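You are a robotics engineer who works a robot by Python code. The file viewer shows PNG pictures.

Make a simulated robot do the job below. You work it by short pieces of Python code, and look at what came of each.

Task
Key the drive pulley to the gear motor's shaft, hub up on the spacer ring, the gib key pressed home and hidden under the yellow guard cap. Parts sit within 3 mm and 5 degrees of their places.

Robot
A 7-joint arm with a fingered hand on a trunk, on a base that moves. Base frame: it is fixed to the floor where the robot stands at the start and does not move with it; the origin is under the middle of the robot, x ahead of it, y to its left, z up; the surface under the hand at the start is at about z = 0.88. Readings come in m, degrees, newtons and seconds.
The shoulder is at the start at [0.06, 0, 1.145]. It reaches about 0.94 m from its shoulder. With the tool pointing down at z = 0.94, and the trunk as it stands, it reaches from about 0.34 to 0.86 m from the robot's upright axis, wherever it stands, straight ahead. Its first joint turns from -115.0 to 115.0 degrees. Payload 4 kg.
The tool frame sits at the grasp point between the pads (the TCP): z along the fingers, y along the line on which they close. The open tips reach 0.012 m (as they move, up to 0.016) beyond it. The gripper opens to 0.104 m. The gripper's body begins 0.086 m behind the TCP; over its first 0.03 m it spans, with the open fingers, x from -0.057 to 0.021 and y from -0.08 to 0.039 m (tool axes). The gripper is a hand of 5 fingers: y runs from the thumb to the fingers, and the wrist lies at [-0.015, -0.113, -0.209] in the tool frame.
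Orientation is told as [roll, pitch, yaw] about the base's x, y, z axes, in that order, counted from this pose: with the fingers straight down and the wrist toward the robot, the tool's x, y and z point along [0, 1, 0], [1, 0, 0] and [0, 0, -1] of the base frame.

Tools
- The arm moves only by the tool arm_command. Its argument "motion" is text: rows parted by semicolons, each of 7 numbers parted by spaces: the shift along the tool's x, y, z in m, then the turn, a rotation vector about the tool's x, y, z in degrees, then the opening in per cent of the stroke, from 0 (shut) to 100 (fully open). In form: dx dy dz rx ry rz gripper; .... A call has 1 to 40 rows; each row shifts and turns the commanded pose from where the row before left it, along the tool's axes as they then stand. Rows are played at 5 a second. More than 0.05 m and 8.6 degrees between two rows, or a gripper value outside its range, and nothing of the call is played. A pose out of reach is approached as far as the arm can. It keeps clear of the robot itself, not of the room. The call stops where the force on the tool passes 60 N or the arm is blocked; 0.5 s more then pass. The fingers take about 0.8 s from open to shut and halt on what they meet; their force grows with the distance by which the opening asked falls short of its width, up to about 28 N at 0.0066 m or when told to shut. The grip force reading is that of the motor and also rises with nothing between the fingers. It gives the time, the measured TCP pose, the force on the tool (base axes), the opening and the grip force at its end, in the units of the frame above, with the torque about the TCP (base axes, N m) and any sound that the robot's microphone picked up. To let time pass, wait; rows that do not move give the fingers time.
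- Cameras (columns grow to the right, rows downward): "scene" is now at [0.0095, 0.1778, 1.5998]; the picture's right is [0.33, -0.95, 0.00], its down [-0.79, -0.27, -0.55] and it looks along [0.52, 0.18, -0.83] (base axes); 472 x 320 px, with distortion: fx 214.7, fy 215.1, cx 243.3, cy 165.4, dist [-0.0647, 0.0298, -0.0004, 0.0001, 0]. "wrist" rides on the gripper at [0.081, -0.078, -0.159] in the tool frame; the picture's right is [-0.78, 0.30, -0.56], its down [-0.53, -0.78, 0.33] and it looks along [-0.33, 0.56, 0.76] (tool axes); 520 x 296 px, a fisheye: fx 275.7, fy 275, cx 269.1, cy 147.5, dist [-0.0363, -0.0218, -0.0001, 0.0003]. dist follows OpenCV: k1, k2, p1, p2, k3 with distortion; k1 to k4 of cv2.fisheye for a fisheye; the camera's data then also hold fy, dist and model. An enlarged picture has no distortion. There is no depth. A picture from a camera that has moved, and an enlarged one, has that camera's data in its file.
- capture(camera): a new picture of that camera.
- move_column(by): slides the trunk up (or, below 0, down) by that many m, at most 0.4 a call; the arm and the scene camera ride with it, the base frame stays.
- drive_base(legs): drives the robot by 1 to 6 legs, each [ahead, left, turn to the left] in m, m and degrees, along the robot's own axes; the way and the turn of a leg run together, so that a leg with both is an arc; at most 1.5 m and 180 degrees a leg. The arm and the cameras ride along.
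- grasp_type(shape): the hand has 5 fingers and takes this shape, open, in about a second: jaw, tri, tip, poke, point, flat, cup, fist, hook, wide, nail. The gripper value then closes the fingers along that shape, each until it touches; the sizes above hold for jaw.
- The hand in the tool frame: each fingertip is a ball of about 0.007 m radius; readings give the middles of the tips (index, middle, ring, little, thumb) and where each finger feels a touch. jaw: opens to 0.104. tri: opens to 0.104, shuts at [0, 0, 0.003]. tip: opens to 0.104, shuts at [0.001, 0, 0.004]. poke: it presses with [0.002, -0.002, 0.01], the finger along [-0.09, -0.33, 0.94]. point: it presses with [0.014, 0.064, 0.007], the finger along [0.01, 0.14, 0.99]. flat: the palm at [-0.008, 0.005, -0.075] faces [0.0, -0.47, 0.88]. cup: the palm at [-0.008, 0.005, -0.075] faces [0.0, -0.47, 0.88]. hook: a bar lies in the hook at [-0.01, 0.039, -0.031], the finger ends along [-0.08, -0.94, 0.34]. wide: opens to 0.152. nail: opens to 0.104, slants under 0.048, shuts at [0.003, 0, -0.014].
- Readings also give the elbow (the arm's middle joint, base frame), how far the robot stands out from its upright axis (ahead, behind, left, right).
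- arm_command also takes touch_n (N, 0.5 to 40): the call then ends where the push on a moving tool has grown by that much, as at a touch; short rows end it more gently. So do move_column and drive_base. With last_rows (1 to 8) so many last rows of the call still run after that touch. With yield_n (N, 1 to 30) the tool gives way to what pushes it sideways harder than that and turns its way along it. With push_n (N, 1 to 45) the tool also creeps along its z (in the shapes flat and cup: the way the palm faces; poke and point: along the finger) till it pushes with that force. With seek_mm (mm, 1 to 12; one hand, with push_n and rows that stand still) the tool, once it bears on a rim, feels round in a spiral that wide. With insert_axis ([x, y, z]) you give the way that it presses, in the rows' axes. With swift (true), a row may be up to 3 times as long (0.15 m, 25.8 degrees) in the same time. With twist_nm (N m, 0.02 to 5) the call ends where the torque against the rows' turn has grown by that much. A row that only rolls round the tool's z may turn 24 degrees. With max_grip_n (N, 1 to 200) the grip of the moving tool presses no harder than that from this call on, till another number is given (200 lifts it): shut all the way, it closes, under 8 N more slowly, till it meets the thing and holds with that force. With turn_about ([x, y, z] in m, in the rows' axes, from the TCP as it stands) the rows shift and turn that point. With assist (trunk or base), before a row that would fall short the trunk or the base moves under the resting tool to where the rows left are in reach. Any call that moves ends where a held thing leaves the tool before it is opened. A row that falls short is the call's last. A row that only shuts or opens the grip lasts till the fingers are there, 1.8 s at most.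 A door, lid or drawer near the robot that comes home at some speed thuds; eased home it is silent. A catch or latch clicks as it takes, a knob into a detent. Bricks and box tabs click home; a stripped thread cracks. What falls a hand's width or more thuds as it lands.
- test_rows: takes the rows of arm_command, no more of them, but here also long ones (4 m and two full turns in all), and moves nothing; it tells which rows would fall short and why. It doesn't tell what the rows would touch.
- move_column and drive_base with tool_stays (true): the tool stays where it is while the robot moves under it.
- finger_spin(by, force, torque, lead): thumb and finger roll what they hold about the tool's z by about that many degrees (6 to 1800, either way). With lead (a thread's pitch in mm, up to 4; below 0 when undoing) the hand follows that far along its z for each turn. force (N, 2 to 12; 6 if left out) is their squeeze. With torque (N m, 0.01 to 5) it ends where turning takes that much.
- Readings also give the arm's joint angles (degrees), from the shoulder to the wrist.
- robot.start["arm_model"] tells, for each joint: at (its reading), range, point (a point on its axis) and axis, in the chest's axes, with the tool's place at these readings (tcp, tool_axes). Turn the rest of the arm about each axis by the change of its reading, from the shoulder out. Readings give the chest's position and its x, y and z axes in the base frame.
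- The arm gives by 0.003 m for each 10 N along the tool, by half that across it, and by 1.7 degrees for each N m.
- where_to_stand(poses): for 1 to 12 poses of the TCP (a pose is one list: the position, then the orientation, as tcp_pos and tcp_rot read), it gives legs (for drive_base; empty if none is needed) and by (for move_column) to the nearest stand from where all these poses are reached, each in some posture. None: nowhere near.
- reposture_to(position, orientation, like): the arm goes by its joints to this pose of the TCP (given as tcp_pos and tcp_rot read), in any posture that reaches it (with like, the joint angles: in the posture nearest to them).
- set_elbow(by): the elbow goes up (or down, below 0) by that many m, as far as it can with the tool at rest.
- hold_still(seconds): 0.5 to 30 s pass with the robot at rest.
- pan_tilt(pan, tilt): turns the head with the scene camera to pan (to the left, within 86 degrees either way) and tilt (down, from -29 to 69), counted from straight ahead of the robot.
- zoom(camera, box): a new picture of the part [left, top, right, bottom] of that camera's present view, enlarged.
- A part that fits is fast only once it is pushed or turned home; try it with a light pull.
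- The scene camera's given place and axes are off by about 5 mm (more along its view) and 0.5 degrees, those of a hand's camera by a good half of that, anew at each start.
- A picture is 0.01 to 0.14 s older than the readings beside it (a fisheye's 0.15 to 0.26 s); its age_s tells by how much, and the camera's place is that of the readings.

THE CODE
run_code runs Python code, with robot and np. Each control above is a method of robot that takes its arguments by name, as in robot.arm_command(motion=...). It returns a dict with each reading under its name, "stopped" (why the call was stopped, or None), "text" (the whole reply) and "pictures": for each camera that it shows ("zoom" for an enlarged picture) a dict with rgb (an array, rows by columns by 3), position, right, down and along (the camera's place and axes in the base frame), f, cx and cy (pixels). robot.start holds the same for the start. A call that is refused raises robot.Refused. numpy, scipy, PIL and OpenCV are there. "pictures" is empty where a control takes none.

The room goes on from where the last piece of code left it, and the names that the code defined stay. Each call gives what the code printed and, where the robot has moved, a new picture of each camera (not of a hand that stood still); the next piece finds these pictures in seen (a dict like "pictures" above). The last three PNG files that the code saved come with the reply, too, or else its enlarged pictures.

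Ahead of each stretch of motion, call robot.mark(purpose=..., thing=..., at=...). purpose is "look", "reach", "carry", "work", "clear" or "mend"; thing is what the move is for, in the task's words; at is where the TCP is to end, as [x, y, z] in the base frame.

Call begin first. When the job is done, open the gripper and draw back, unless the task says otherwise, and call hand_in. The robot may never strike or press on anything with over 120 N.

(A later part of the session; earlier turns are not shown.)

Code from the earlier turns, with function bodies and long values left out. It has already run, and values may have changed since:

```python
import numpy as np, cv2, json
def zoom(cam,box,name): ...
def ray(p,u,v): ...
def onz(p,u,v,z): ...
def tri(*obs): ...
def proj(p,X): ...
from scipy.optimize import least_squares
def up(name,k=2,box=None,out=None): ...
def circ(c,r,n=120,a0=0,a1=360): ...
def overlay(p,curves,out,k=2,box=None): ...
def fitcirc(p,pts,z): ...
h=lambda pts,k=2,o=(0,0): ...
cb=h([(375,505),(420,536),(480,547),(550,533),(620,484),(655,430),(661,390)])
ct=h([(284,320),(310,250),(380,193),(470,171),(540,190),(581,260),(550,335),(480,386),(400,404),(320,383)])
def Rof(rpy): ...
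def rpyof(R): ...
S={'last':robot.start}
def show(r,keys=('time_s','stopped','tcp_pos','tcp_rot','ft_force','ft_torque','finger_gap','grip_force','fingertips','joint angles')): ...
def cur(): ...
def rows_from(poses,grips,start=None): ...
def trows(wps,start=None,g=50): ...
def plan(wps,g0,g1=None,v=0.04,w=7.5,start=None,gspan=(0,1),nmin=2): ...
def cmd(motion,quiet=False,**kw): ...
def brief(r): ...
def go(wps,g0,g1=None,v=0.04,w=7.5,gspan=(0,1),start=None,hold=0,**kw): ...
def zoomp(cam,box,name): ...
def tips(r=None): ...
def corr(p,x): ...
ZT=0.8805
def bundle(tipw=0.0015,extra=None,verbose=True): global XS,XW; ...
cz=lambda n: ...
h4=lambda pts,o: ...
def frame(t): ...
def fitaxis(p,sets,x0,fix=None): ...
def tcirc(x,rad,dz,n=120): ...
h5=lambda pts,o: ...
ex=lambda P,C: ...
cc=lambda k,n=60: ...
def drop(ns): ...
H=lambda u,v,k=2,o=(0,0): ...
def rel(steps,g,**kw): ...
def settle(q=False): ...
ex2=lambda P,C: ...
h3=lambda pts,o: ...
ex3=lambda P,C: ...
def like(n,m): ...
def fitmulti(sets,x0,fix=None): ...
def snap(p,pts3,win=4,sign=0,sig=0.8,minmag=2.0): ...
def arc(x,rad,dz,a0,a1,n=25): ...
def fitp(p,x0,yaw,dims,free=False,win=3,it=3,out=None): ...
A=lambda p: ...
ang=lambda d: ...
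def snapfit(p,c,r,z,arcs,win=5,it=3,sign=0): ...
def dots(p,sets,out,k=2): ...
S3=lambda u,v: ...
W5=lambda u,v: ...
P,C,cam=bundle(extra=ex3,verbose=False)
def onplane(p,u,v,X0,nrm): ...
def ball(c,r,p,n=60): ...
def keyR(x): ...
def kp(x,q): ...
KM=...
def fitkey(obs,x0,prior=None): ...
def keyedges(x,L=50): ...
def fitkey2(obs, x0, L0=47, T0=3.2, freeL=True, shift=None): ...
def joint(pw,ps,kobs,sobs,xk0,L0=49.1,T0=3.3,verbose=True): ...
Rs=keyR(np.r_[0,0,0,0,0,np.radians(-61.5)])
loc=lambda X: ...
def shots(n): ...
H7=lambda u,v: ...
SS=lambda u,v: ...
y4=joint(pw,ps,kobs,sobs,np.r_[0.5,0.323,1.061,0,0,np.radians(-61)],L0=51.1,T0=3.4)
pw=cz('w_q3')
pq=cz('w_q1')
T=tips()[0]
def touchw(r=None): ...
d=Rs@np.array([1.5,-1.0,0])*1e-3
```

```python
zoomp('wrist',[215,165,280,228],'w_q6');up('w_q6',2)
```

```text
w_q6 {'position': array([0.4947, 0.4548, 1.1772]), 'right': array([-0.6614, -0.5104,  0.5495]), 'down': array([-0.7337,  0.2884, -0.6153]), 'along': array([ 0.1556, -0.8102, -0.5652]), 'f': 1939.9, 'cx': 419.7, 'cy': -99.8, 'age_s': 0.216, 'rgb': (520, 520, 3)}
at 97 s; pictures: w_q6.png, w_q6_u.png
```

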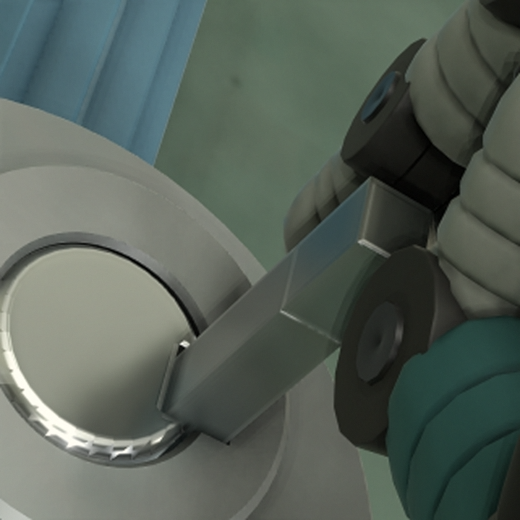

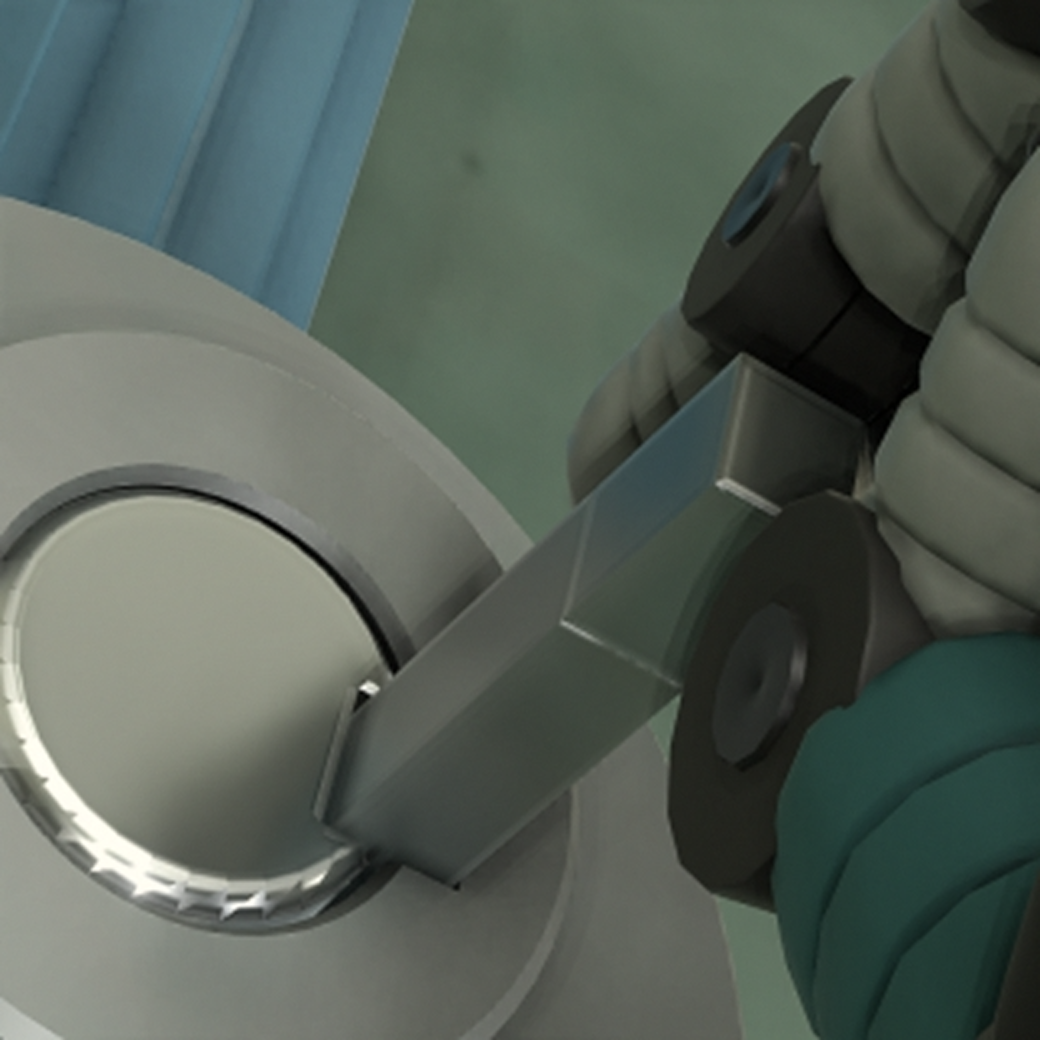

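```python
pw=cz('w_q6')
def hubfit(pw,c0=(0.5102,0.3296),z0=1.025,arcs=((-110,20),(90,170))):
    z=z0;c=c0
    bb=snapfit(pw,c,0.013,z,arcs,win=14,it=4);print('bore',bb[:3]);return bb
def keyfit_w(pw,pts,cen,x0):
    ob=[(pw,k,q,1) for k,q in pts]
    def pr(x):
        # the shank passes through the slot's mouth
        a=keyR(x)[:,2];X=x[:3]+a*(cen[2]-x[2])/a[2];l=Rs.T@(X-cen)*1e3
        return [l[0]/0.3,(l[1]-11.9)/0.3,(x[5]-np.radians(-61))/0.03]
    x=fitkey(ob,x0,prior=pr);print('above hub mm',(x[2]-cen[2])*1e3,'local',Rs.T@(x[:3]-cen)*1e3);return x
bb=hubfit(pw);cen=np.r_[bb[0],1.025]
xk=keyfit_w(pw,[(k,H(*q)) for k,q in(('tbf',(743,354)),('tbn',(716,481)),('ubf',(592,495)),('ubn',(562,622)),('tff',(865,425)),('bf',(400,672)),('fn',(460,878)),('fn',(675,692)),('bn',(340,822)))],cen,y4[:6])
overlay(pw,[keyedges(xk,35),ball(tips()[0],0.007,pw),circ(cen,0.013)],'ov.png')
```

```text
bore (array([0.5101, 0.3305]), np.float64(0.01196816188604377), np.float64(4.2076183601534416e-05))
key top [0.4996 0.3234 1.0589] tilt,yaw [  2.1707  -1.2708 -62.0464] sd [0.0001 0.0004 0.0004] [0.5454 0.143  0.4655] max 2.191574420488891
above hub mm 33.89162447946759 local [ 1.2502 12.5166 33.8916]
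at 97 s; pictures: ov.png
```

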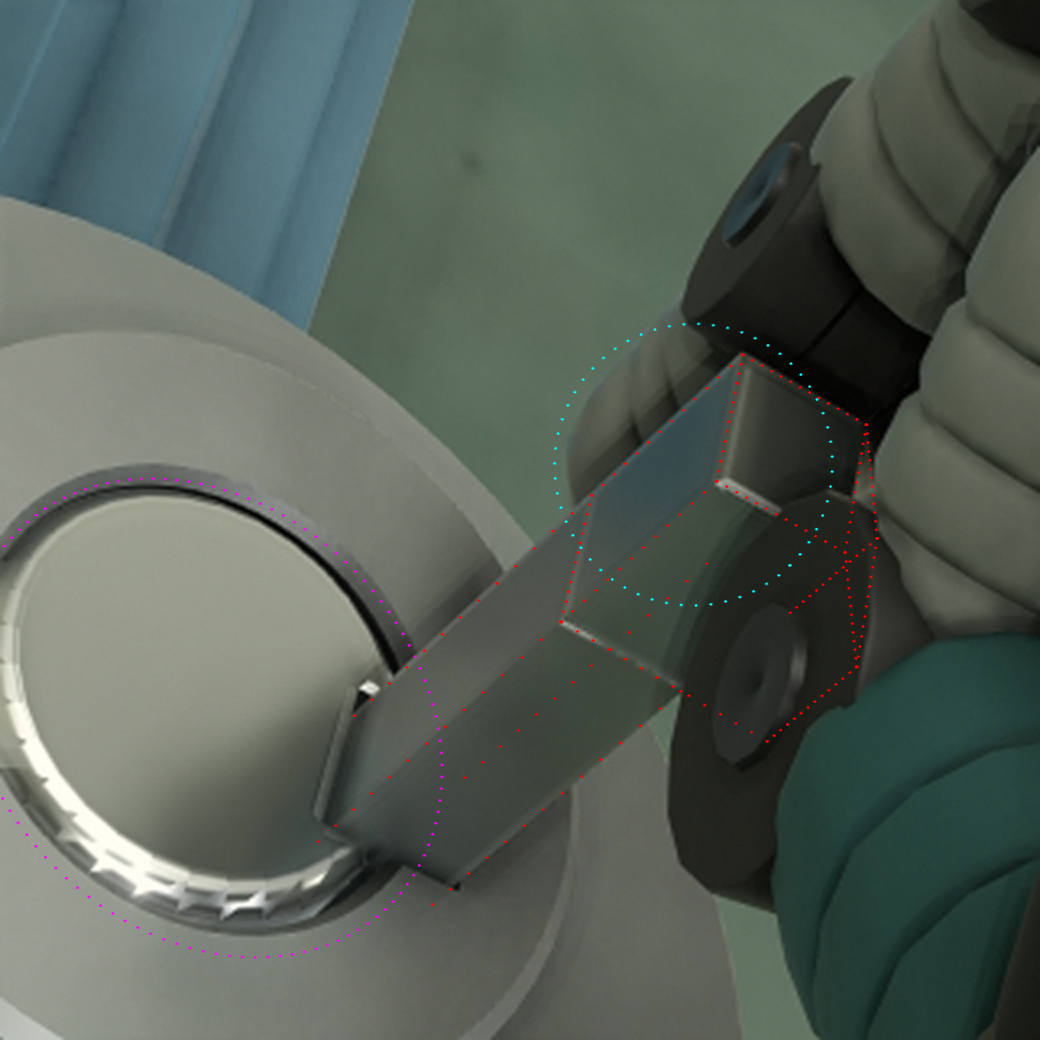

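```python
KTOP=np.array([0.4995,0.3227,1.060])
robot.mark(purpose='mend',thing='gib key',at=[0.4966,0.3227,1.0695])
T=tips()[0];d=KTOP-T;ac=Rs[:,0]
r=rel([ac*0.001+[0,0,0.008],(0,0,0.012),(0,0,0.008),np.r_[(d-ac*0.001)[:2]*0.5,0.002],np.r_[(d-ac*0.001)[:2]*0.5,-0.001]],45,quiet=True)
settle();print(tips()[0])
zoomp('wrist',[215,160,290,235],'w_q7');up('w_q7',2)
```

```text
time_s: 99.1
tcp_pos: [0.4961, 0.3236, 1.0755]
tcp_rot: [5.6, -19.0, -60.9]
ft_force: [-0.4, -0.5, -0.5]
mean force: [-0.06, 0.01, 0.27]
ft_torque: [0.01, 0.01, 0.03]
finger_gap: 0.0002
grip_force: 0.1
fingertips: [[0.0023, 0.0006, 0.0029], [-0.0087, -0.0039, -0.0472], [-0.0249, -0.0067, -0.0555], [-0.0373, -0.0092, -0.0609], [0.0056, -0.0026, -0.0406]]
joint angles: [-83.0, 54.9, -51.2, 72.8, -16.0, 77.0, 110.4]
[0.499  0.3236 1.0732]
w_q7 {'position': array([0.4897, 0.4664, 1.2064]), 'right': array([-0.6622, -0.5114,  0.5476]), 'down': array([-0.7328,  0.2897, -0.6157]), 'along': array([ 0.1562, -0.809 , -0.5666]), 'f': 1789.3, 'cx': 374.6, 'cy': -81.8, 'age_s': 0.211, 'rgb': (520, 520, 3)}
at 99 s; pictures: scene, wrist, w_q7.png, w_q7_u.png
```

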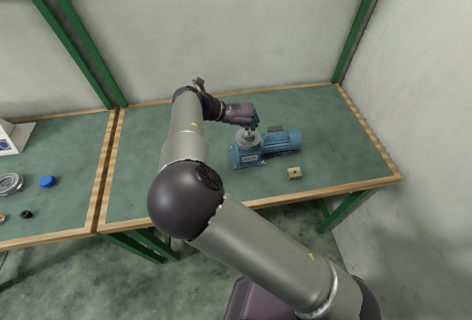

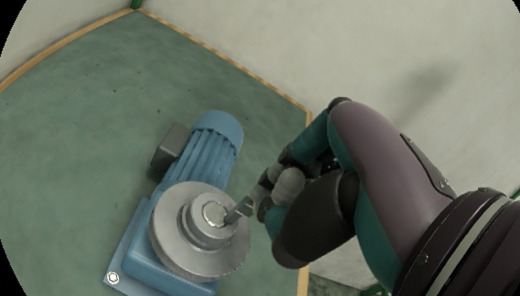

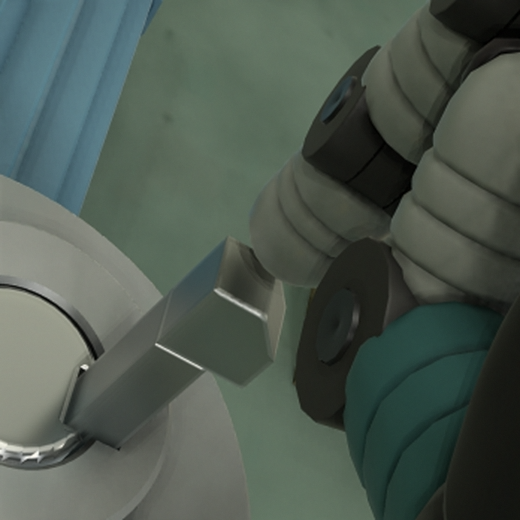

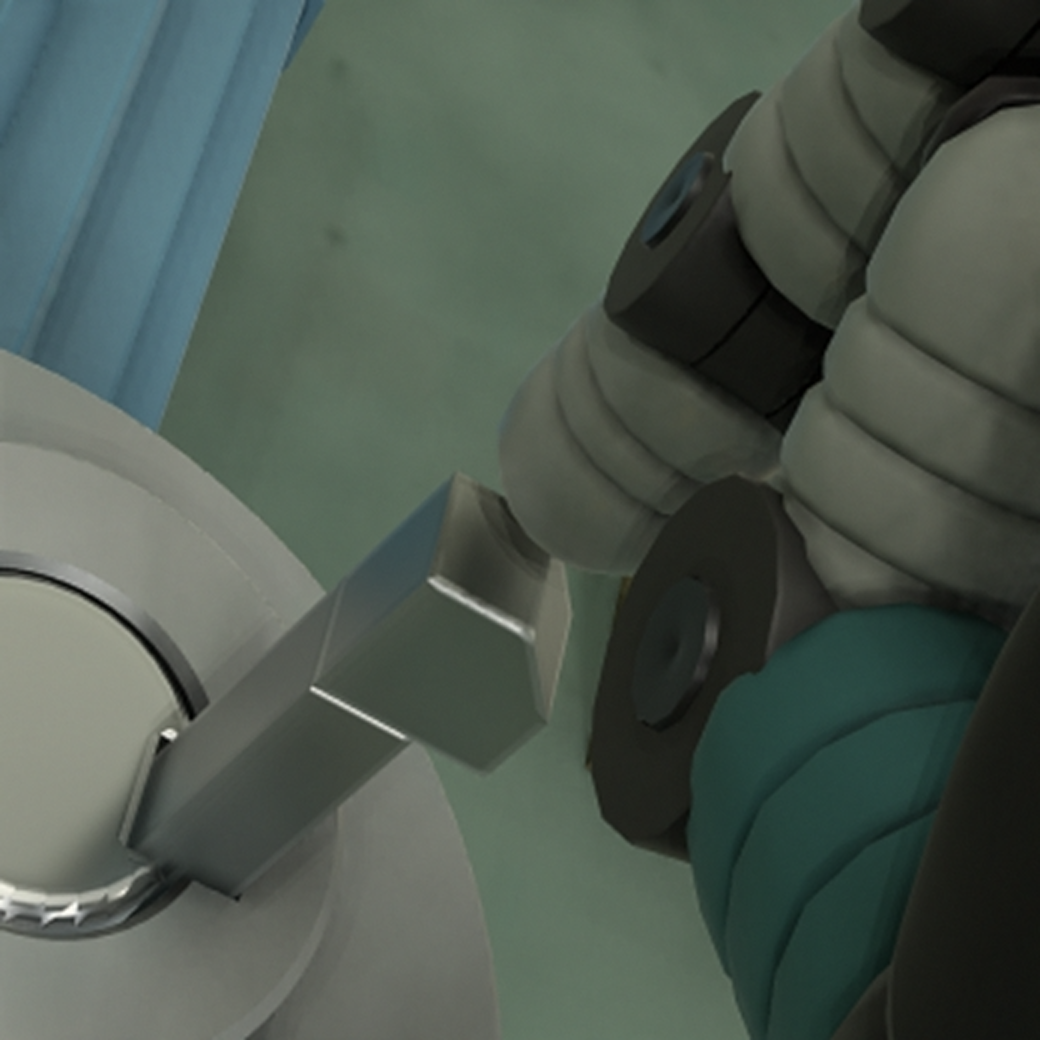

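```python
pw=cz('w_q7')
bp=h([(499,435),(505,490),(530,535),(570,563),(615,573)])
def fitball(pw,pts,z,r=0.0067):
    def res(x):
        c=np.r_[x,z];o=pw['position']
        return [(np.linalg.norm(np.cross(c-o,ray(pw,*q)[1]))-r)*1e3 for q in pts]
    s=least_squares(res,tips()[0][:2],x_scale=1e-3);return np.r_[s.x,z],s.fun
B,e=fitball(pw,bp,1.0732);print(B,e)
cen=np.r_[fitcirc(pw,h([(0,549),(80,568),(160,630),(205,705),(150,918),(75,940),(10,932)]),1.025)[0][:2],1.025];print(cen)
xk=keyfit_w(pw,[(k,H(*q)) for k,q in(('tbf',(457,473)),('tbn',(428,578)),('ubf',(340,583)),('ubn',(311,688)),('nbn',(484,773)),('ntn',(549,720)),('bf',(195,720)),('fn',(243,892)),('fn',(405,739)))],cen,xk)
print('ball - key',Rs.T@(B-xk[:3])*1e3,Rs.T@(tips()[0]-xk[:3])*1e3)
```

```text
[0.4982 0.3249 1.0732] [-0.0219 -0.0224  0.0574  0.0089 -0.0418]
[0.5104 0.3299 1.025 ]
key top [0.4991 0.3231 1.059 ] tilt,yaw [  1.845   -1.1071 -60.6531] sd [0.0001 0.0004 0.0004] [0.5972 0.1985 0.4807] max 2.114473935263774
above hub mm 33.995836741768315 local [ 0.6404 13.2683 33.9958]
ball - key [-2.066  -0.0902 14.2042] [-0.4839 -0.2475 14.1828]
at 99 s; pictures: none, as the robot has not moved
```

```python
robot.mark(purpose='work',thing='gib key',at=[0.4975,0.3235,1.05])
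d=Rs@np.array([0.7,-0.5,0])*1e-3
r=rel([d+[0,0,-0.002],(0,0,-0.002)]+[(0,0,-0.0015)]*11,45,touch_n=20)
print(tips()[0]);touchw()
zoomp('wrist',[215,160,290,235],'w_q8');up('w_q8',2)
```

```text
time_s: 102.4
tcp_pos: [0.4975, 0.3227, 1.0593]
tcp_rot: [6.0, -19.1, -61.1]
ft_force: [0.5, 0.1, 11.4]
ft_torque: [-0.03, 0.01, 0.03]
finger_gap: 0.0002
grip_force: 0.1
fingertips: [[0.0018, -0.001, 0.0029], [-0.0087, -0.0039, -0.0472], [-0.0249, -0.0067, -0.0555], [-0.0373, -0.0092, -0.0609], [0.0056, -0.0026, -0.0406]]
touch: [[0.002, -0.0029, 0.0077], -, -, -, -]
joint angles: [-82.7, 56.4, -50.8, 73.2, -15.6, 75.6, 111.8]
joints allow a turn about the tool's z of: [70.0, -260.0]
[0.4993 0.3238 1.0564]
touch [[0.002, -0.0029, 0.0077], None, None, None, None]
  at [0.4998 0.3243 1.0513]
w_q8 {'position': array([0.4905, 0.4661, 1.1906]), 'right': array([-0.6669, -0.5099,  0.5434]), 'down': array([-0.7281,  0.2908, -0.6207]), 'along': array([ 0.1586, -0.8096, -0.5652]), 'f': 1789.3, 'cx': 374.6, 'cy': -81.8, 'age_s': 0.197, 'rgb': (520, 520, 3)}
at 102 s; pictures: scene, wrist, w_q8.png, w_q8_u.png
```

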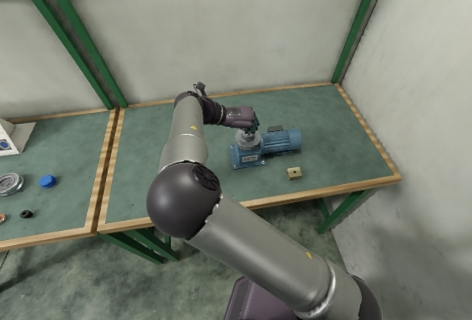

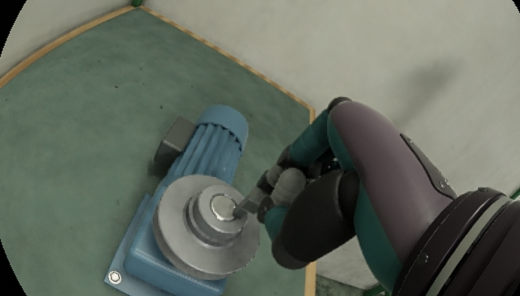

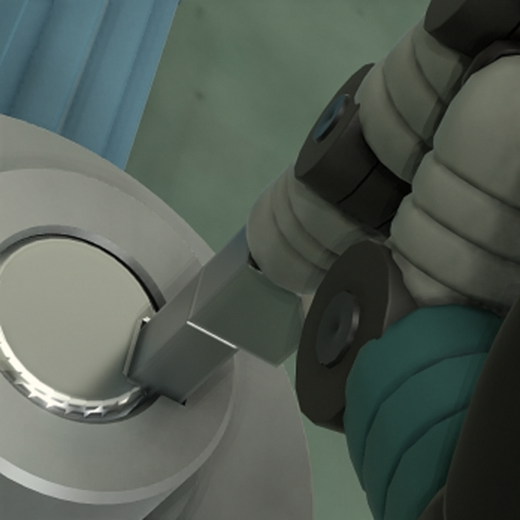

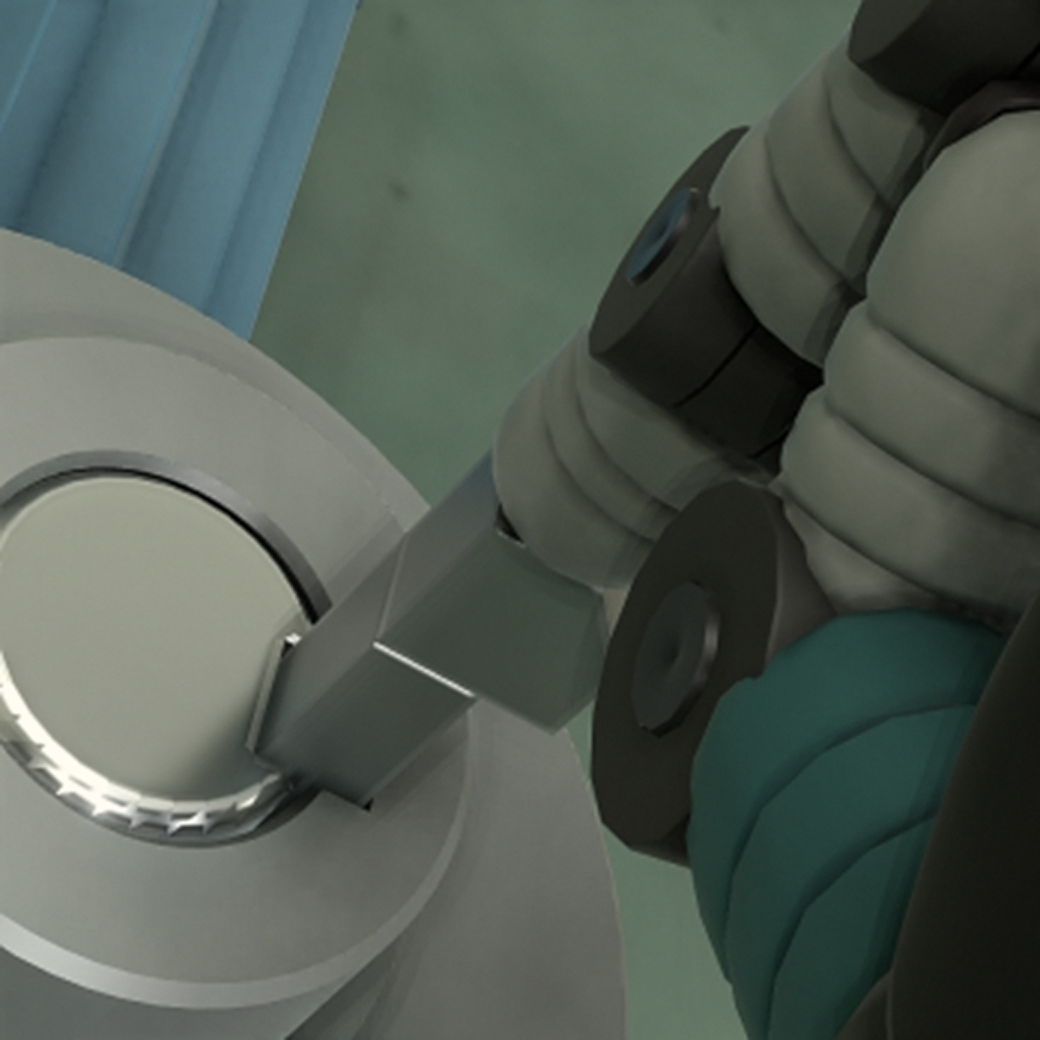

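```python
r=rel([(0,0,-0.0015)]*15,45,touch_n=24)
print(tips()[0]);touchw()
zoomp('wrist',[215,160,290,235],'w_q9');up('w_q9',2)
```

```text
time_s: 105.6
tcp_pos: [0.4977, 0.3218, 1.0475]
tcp_rot: [6.5, -19.7, -61.3]
ft_force: [-1.0, -0.8, 32.1]
ft_torque: [0.0, -0.09, 0.0]
finger_gap: 0.0002
grip_force: 0.0
fingertips: [[0.0031, -0.0004, 0.0025], [-0.0087, -0.0039, -0.0472], [-0.0249, -0.0067, -0.0555], [-0.0373, -0.0092, -0.0609], [0.0056, -0.0026, -0.0406]]
touch: [[0.0023, -0.0015, 0.0057], -, -, -, -]
joint angles: [-82.6, 57.8, -50.4, 73.2, -15.3, 74.8, 113.1]
joints allow a turn about the tool's z of: [80.0, -290.0]
heard: snap
[0.5008 0.3231 1.0454]
touch [[0.0023, -0.0015, 0.0057], None, None, None, None]
  at [0.5005 0.3228 1.0419]
w_q9 {'position': array([0.4896, 0.4671, 1.18  ]), 'right': array([-0.6719, -0.5086,  0.5383]), 'down': array([-0.7226,  0.2908, -0.6271]), 'along': array([ 0.1623, -0.8104, -0.563 ]), 'f': 1789.3, 'cx': 374.6, 'cy': -81.8, 'age_s': 0.201, 'rgb': (520, 520, 3)}
at 106 s; pictures: scene, wrist, w_q9.png, w_q9_u.png
```

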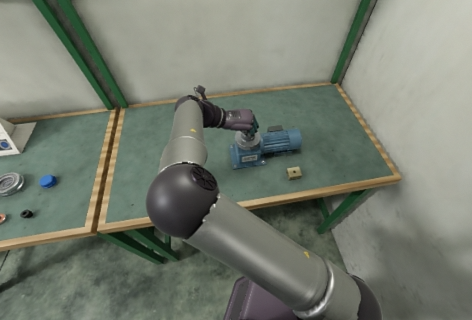

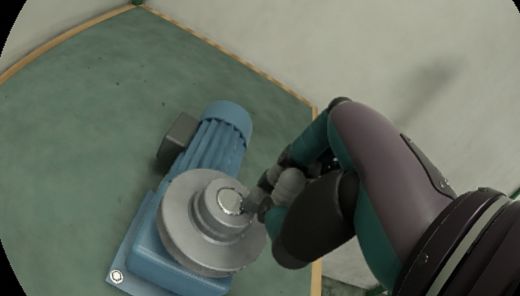

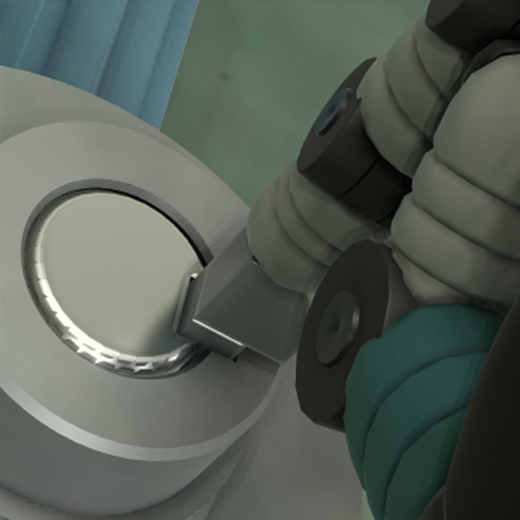

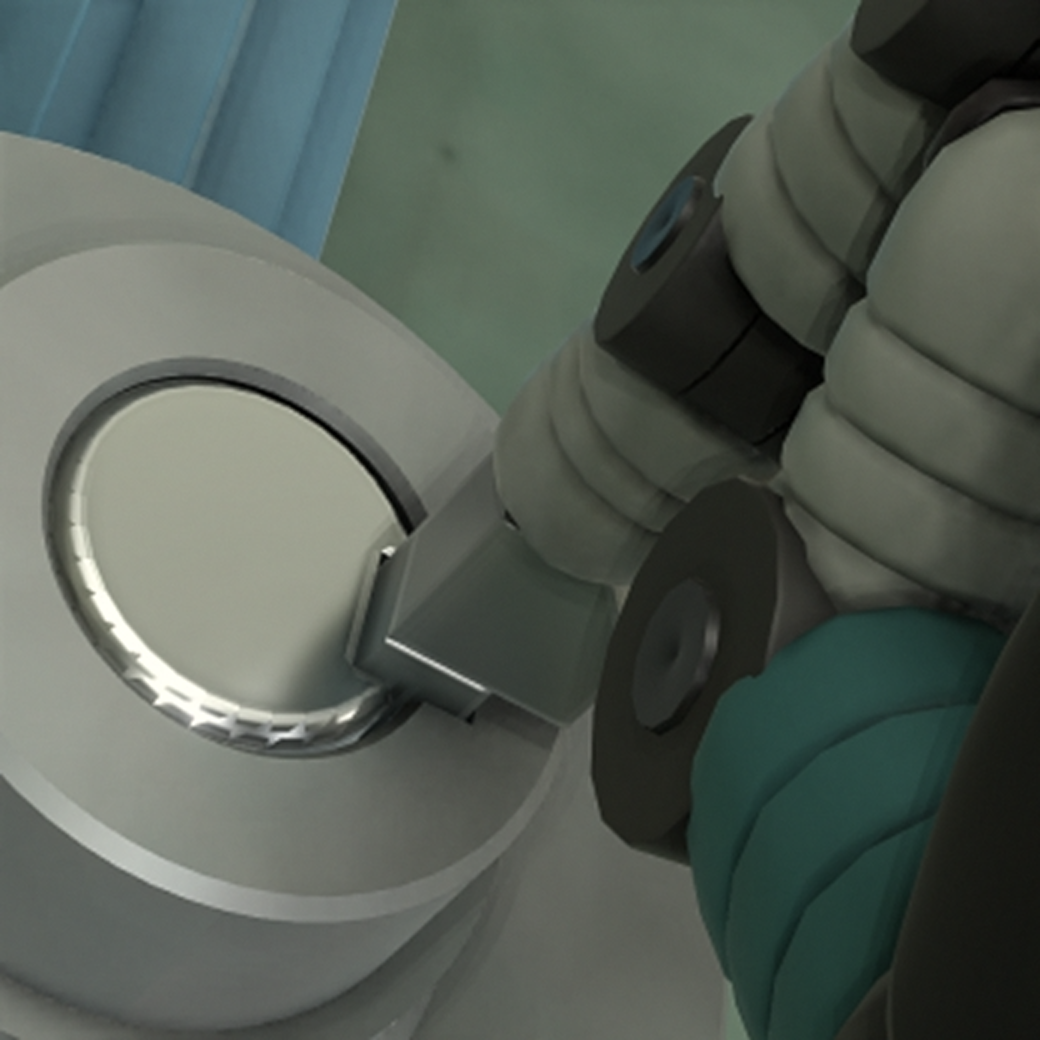

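```python
pw=cz('w_q9')
bpts=h([(42,500),(75,405),(185,358),(300,385),(390,460),(425,512),(70,620),(150,710),(300,758),(385,735)])
for z in (1.024,1.025,1.026): print(z,fitcirc(pw,bpts,z))
cen=np.r_[fitcirc(pw,bpts,1.025)[0][:2],1.025]
xk=keyfit_w(pw,[(k,H(*q)) for k,q in(('tbn',(507,522)),('ubf',(411,540)),('ubn',(386,639)),('nbn',(568,725)),('bf',(425,525)),('fn',(472,712)),('fn',(490,692)))],cen,np.r_[0.5,0.3235,1.041,0,0,np.radians(-61)])
print('keyway depth',(P['shaft_top'][2]-P['kwbL'][2])*1e3,'key in',51.1-(xk[2]-cen[2])*1e3)
overlay(pw,[keyedges(xk,17),circ(cen,0.013)],'ov.png')
```

```text
1.024 (array([0.5104, 0.3294, 0.0131]), np.float64(0.00016979565100588498))
1.025 (array([0.5102, 0.3303, 0.013 ]), np.float64(0.0001687147261702042))
1.026 (array([0.5101, 0.3312, 0.0129]), np.float64(0.00016763380133733366))
key top [0.5    0.3239 1.0408] tilt,yaw [  2.2633   0.6117 -59.7389] sd [0.0001 0.0003 0.0003] [0.594  0.446  0.5779] max 2.2185195840349365
above hub mm 15.837481544489052 local [ 0.8022 12.0541 15.8375]
keyway depth 36.42967047789292 key in 35.26251845551095
at 106 s; pictures: ov.png
```

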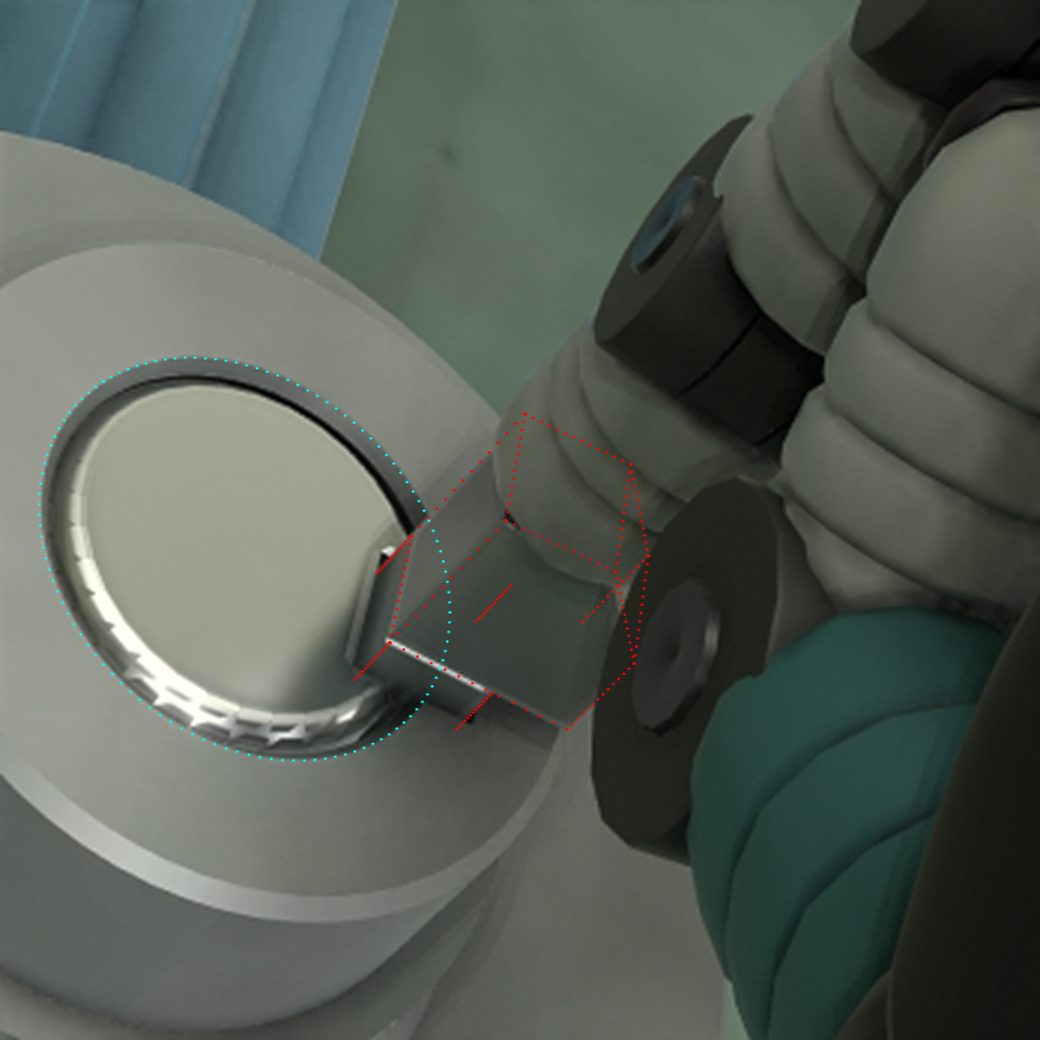

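```python
r=rel([(0,0,-0.001)]*5,45,touch_n=11)
print(tips()[0]);touchw()
zoomp('wrist',[215,160,290,235],'w_q10');up('w_q10',2)
```

```text
time_s: 107.3
tcp_pos: [0.498, 0.3215, 1.0471]
tcp_rot: [6.8, -19.7, -61.4]
ft_force: [-1.6, -1.5, 41.5]
ft_torque: [0.01, -0.14, 0.01]
finger_gap: 0.0002
grip_force: 0.1
fingertips: [[0.0031, -0.0004, 0.0025], [-0.0087, -0.0039, -0.0472], [-0.0249, -0.0067, -0.0555], [-0.0373, -0.0092, -0.0609], [0.0056, -0.0026, -0.0406]]
touch: [[0.002, -0.001, 0.0067], -, -, -, -]
joint angles: [-82.5, 58.1, -50.5, 73.1, -15.4, 74.7, 113.3]
joints allow a turn about the tool's z of: [80.0, -290.0]
[0.5011 0.3228 1.045 ]
touch [[0.002, -0.001, 0.0067], None, None, None, None]
  at [0.501  0.3218 1.0407]
w_q10 {'position': array([0.4899, 0.4654, 1.1797]), 'right': array([-0.676 , -0.5087,  0.5331]), 'down': array([-0.7176,  0.29  , -0.6331]), 'along': array([ 0.1675, -0.8106, -0.5612]), 'f': 1789.3, 'cx': 374.6, 'cy': -81.8, 'age_s': 0.204, 'rgb': (520, 520, 3)}
at 107 s; pictures: scene, wrist, w_q10.png, w_q10_u.png
```

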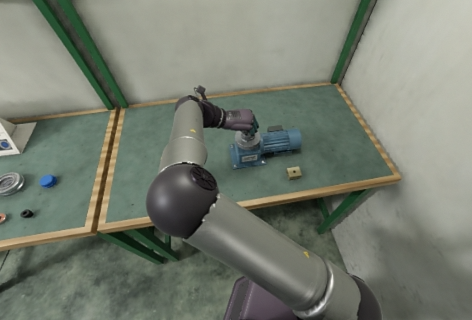

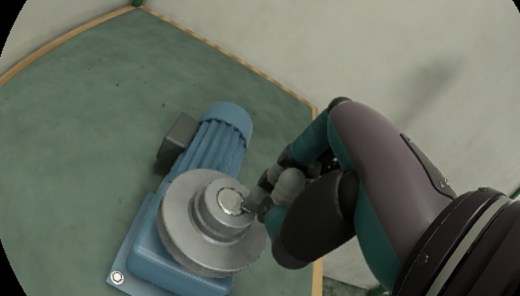

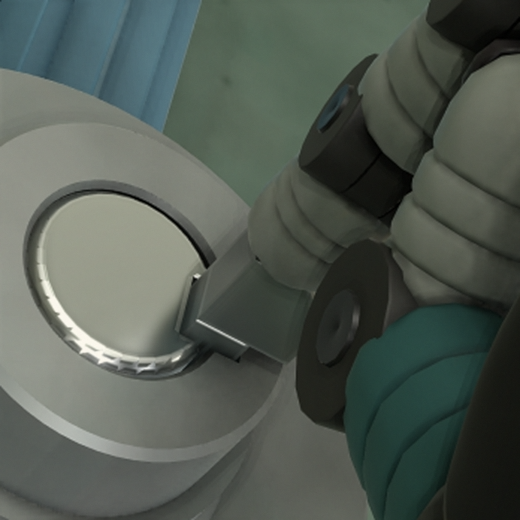

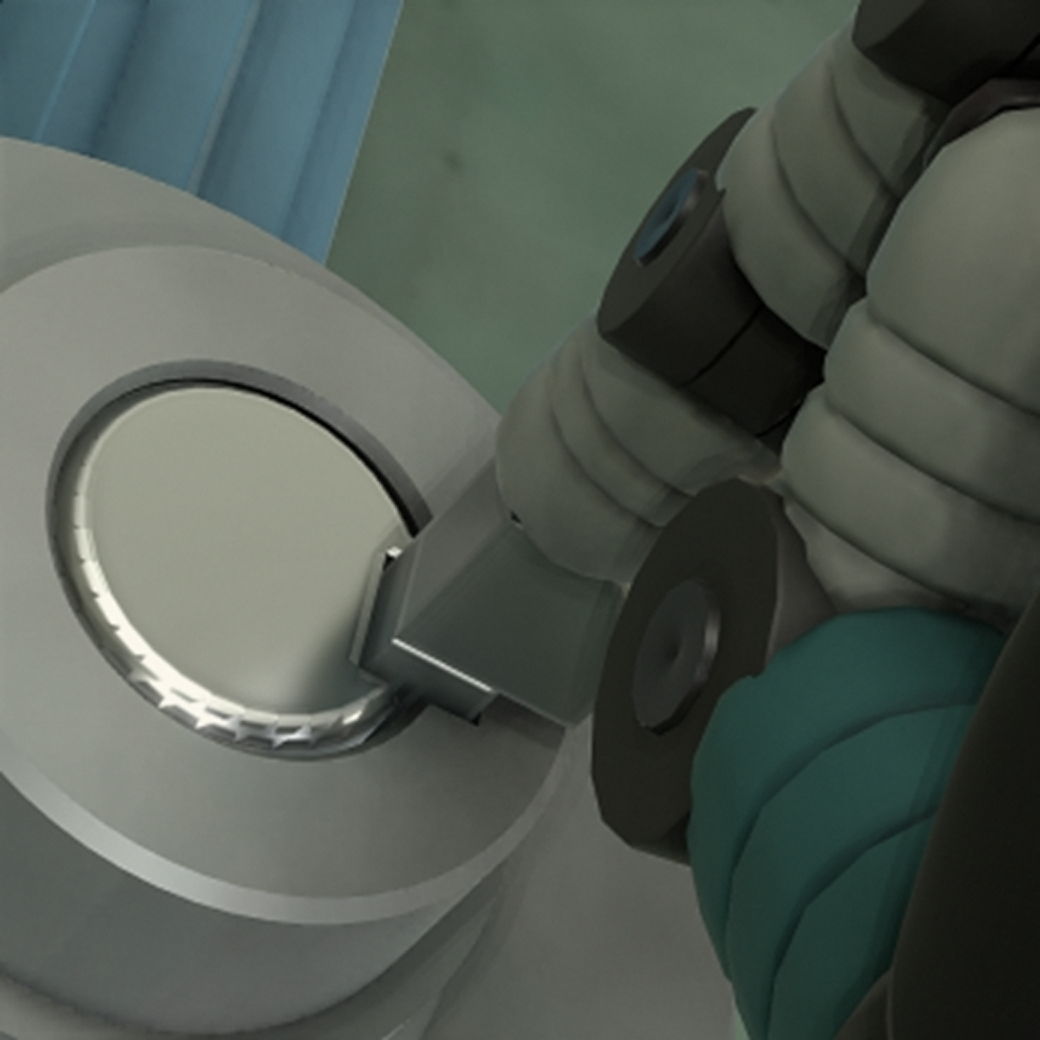

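```python
p=cz('s_cap2');cl2,e=fitcirc(p,cb,ZT);print('capb',cl2)
best=min(((np.linalg.norm(fitcirc(p,ct,z)[0][:2]-cl2[:2]),z) for z in np.arange(0.87,0.95,0.0005)));print(best,fitcirc(p,ct,best[1]))
CAP=np.array([cl2[0],cl2[1]-0.001,0.92])
st=(np.array([0.4969,0.3232,1.0275]),Rof((5.6,-19,-60.9)))
W=[((0.4969,0.3232,1.062),(5.6,-19,-60.9)),((0.485,0.35,1.09),(4,-14,-48)),((0.40,0.55,1.04),(0.5,-2,18)),((CAP[0],CAP[1],0.965),(0,0,32))]
poses,gs=plan(W,45,v=0.04,w=8,start=st)
print(len(poses),robot.test_rows(motion=rows_from(poses,gs,st))['text'])
robot.mark(purpose='reach',thing='yellow guard cap',at=[float(CAP[0]),float(CAP[1]),0.909])
r=cmd(rows_from(poses,gs,st),quiet=True);print(r['stopped'])
r=robot.grasp_type(shape='tri');S['last']=r;brief(r)
zoomp('wrist',[185,150,295,260],'w_c1');up('w_c1',2)
zoomp('scene',[234,122,262,150],'s_keyed')
```

```text
capb [0.3707 0.6177 0.0252]
(np.float64(0.0006809818314058884), np.float64(0.9189999999999946)) (array([0.3702, 0.6182, 0.0229]), np.float64(0.0006419110674218027))
16 every row is in reach
fingertips at the last pose, as now bent (base frame): [[0.371, 0.619, 0.96], [0.373, 0.608, 1.01], [0.379, 0.593, 1.018], [0.384, 0.581, 1.024], [0.366, 0.621, 1.004]]
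None
time_s: 112.0
tcp_pos: [0.373, 0.6182, 0.9618]
tcp_rot: [-0.3, 0.1, 31.9]
ft_force: [-0.2, 0.4, -0.2]
ft_torque: [0.01, 0.0, -0.05]
finger_gap: 0.0959
grip_force: 0.1
fingertips: [[0.008, 0.0567, 0.0027], [-0.0091, 0.0531, 0.0051], [-0.0249, -0.0067, -0.0555], [-0.036, -0.0074, -0.0623], [-0.0007, -0.0571, 0.0014]]
joint angles: [-76.0, 55.3, -15.5, 65.7, -18.2, 31.5, 51.5]
w_c1 {'position': array([0.2627, 0.6465, 1.1212]), 'right': array([ 0.6617, -0.4981,  0.5604]), 'down': array([-0.3758, -0.8672, -0.3269]), 'along': array([ 0.6488,  0.0058, -0.761 ]), 'f': 1166.1, 'cx': 398.9, 'cy': -10.7, 'age_s': 0.194, 'rgb': (520, 520, 3)}
s_keyed {'position': array([0.0098, 0.1807, 1.5995]), 'right': array([ 0.325 , -0.9457,  0.0023]), 'down': array([-0.7892, -0.2726, -0.5502]), 'along': array([ 0.521,  0.177, -0.835]), 'f': 2445.6, 'cx': 182.2, 'cy': 494.4, 'age_s': 0.04, 'rgb': (319, 472, 3)}
at 112 s; pictures: scene, wrist, w_c1.png, w_c1_u.png, s_keyed.png
```

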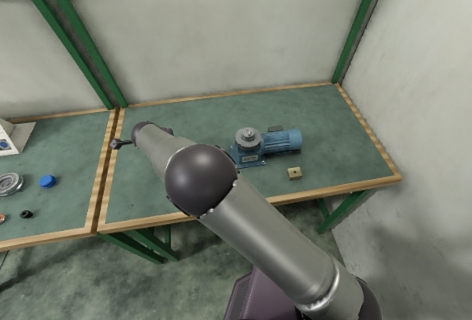

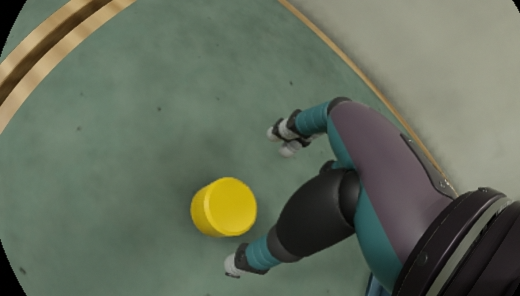

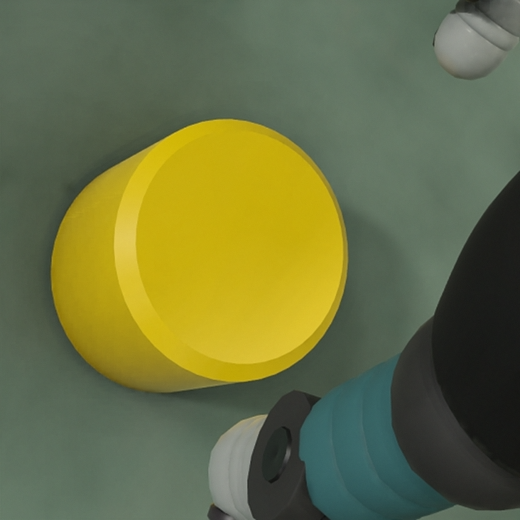

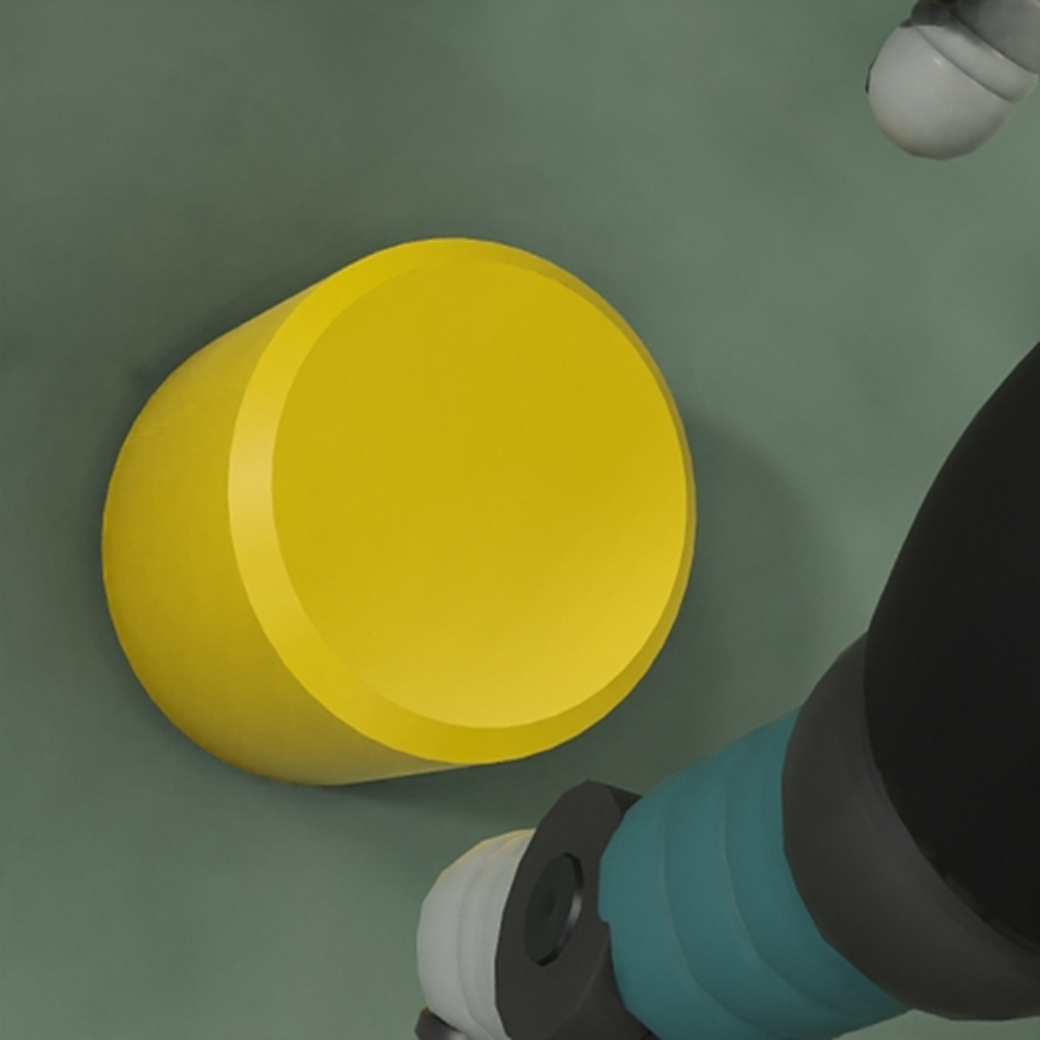

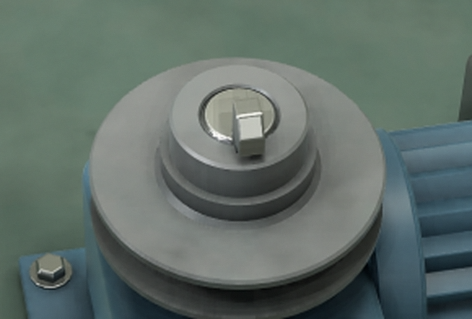

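```python
pw=cz('w_c1')
cbw=h([(102,540),(120,450),(175,368),(115,630),(165,715),(240,768),(320,786)])
ctw=h([(271,480),(290,375),(350,298),(450,260),(560,283),(650,375),(687,500),(660,625),(590,698),(490,727),(390,700),(305,610)])
cow=h([(228,480),(250,375),(310,290),(450,237),(570,275),(665,375),(697,505),(670,630),(590,725),(480,763),(370,738),(270,640)])
c0,e=fitcirc(pw,cbw,ZT);print(c0,e)
for nm,pts in(('top',ctw),('outer',cow)):
    best=min(((np.linalg.norm(fitcirc(pw,pts,z)[0][:2]-c0[:2]),z) for z in np.arange(0.89,0.94,0.0002)));print(nm,best,fitcirc(pw,pts,best[1]))
```

```text
[0.3694 0.618  0.0255] 5.919883357931657e-05
top (np.float64(2.0554312672286364e-05), np.float64(0.917799999999997)) (array([0.3694, 0.618 , 0.0225]), np.float64(0.00037360964778978753))
outer (np.float64(3.002976659245108e-05), np.float64(0.9149999999999973)) (array([0.3694, 0.6181, 0.0254]), np.float64(0.00031015760130969836))
at 112 s; pictures: none, as the robot has not moved
```

```python
t=np.array([0.3697,0.618,0.9075])-Rof((0,0,32))@np.array([-0.0003,0.001,0])
r=go([((t[0],t[1],0.935),(0,0,32)),(t,(0,0,32))],100,66,v=0.02,quiet=True)
e=t-np.array(r['tcp_pos']);print(e,r['ft_force'],r['stopped'],r['fingertips'])
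r=rel([e*0.8,(0,0,0),(0,0,0),(0,0,0)],[58,50,40,30],max_grip_n=24)
zoomp('wrist',[205,135,315,245],'w_c2')
```

```text
rows 5
[ 0.001  -0.0005 -0.0014] [-0.6, -0.5, -0.8] None [[0.008, 0.0415, 0.0042], [-0.0083, 0.0413, 0.0036], [-0.0249, -0.0067, -0.0555], [-0.0365, -0.0081, -0.0617], [0.0001, -0.0391, 0.0026]]
time_s: 116.0
tcp_pos: [0.3678, 0.6173, 0.9077]
tcp_rot: [-0.1, -0.3, 31.9]
ft_force: [0.4, 0.1, -1.0]
mean force: [0.01, 0.11, 0.14]
ft_torque: [0.03, 0.0, 0.02]
finger_gap: 0.0408
grip_force: 24.0
fingertips: [[0.0077, 0.0286, 0.0038], [-0.0088, 0.0299, 0.004], [-0.0253, -0.0073, -0.063], [-0.0365, -0.0069, -0.0687], [0.0002, -0.0288, 0.0034]]
touch: [[0.007, 0.0244, 0.0045], [-0.0082, 0.0268, 0.0036], -, -, [0.0008, -0.0238, 0.0032]]
joint angles: [-77.8, 60.5, -17.9, 67.0, -18.7, 25.4, 55.8]
joints allow a turn about the tool's z of: [60.0, -110.0]
w_c2 {'position': array([0.2575, 0.6445, 1.0663]), 'right': array([ 0.6596, -0.5031,  0.5584]), 'down': array([-0.3728, -0.8641, -0.3381]), 'along': array([ 0.6527,  0.0149, -0.7575]), 'f': 1216.7, 'cx': 304.0, 'cy': 56.5, 'age_s': 0.215, 'rgb': (520, 520, 3)}
at 116 s; pictures: scene, wrist, w_c2.png
```

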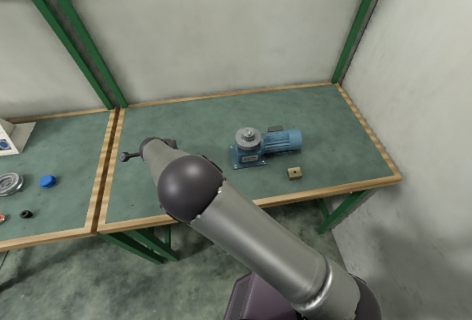

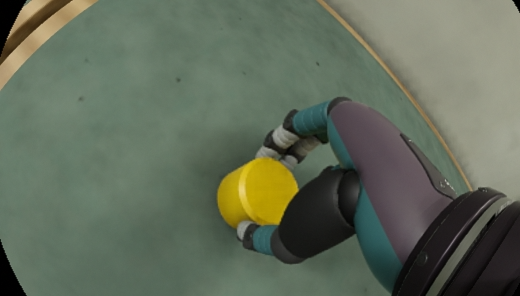

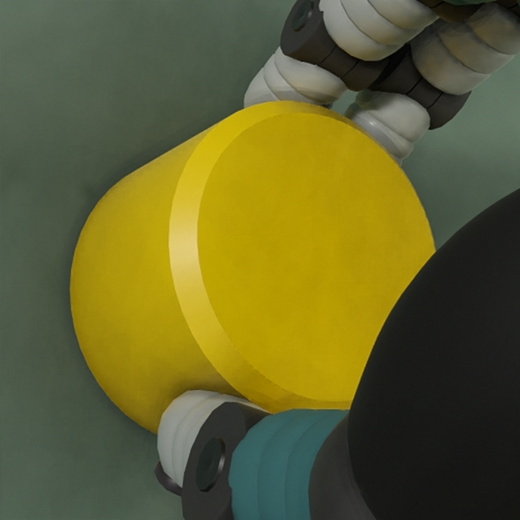

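```python
robot.mark(purpose='carry',thing='yellow guard cap',at=[0.511,0.3295,1.04])
p0,_=cur()
t=np.array([0.5115,0.3297,1.076])-Rof((0,0,35))@np.array([-0.0005,0.0012,0])
r=go([((p0[0]+0.002,p0[1]-0.003,0.95),(0,0,32)),((0.41,0.53,1.06),(0,0,33)),((0.492,0.362,1.098),(0,0,35)),(t,(0,0,35))],30,quiet=True);print(r['stopped'])
settle()
zoomp('wrist',[190,135,310,255],'w_c3');up('w_c3',2)
zoomp('scene',[231,112,265,146],'s_c3');up('s_c3',3,box=[90,0,390,319])
```

```text
rows 13
None
time_s: 119.8
tcp_pos: [0.5116, 0.3293, 1.0742]
tcp_rot: [0.2, 0.0, 35.2]
ft_force: [0.4, 0.3, 0.7]
mean force: [-0.03, 0.05, -0.46]
ft_torque: [-0.03, -0.01, -0.01]
finger_gap: 0.0406
grip_force: 24.0
fingertips: [[0.0077, 0.0286, 0.0038], [-0.0088, 0.0299, 0.004], [-0.025, -0.0043, -0.0659], [-0.036, -0.0064, -0.0694], [-0.0005, -0.0291, 0.0028]]
touch: [[0.0067, 0.0253, 0.0044], [-0.0085, 0.0265, 0.0044], -, -, [-0.0015, -0.0235, 0.0023]]
joint angles: [-30.9, 24.1, 4.0, 97.0, -2.2, 21.9, 0.9]
w_c3 {'position': array([0.4013, 0.3475, 1.2329]), 'right': array([ 0.6883, -0.4677,  0.5545]), 'down': array([-0.3289, -0.8825, -0.3362]), 'along': array([ 0.6466,  0.0491, -0.7613]), 'f': 1090.1, 'cx': 345.3, 'cy': 51.1, 'age_s': 0.193, 'rgb': (520, 520, 3)}
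s_c3 {'position': array([0.0105, 0.1787, 1.5997]), 'right': array([ 0.325 , -0.9457,  0.001 ]), 'down': array([-0.7895, -0.2719, -0.5502]), 'along': array([ 0.5206,  0.178 , -0.835 ]), 'f': 2004.3, 'cx': 191.6, 'cy': 499.5, 'age_s': 0.038, 'rgb': (319, 472, 3)}
at 120 s; pictures: scene, wrist, w_c3_u.png, s_c3.png, s_c3_u.png
```

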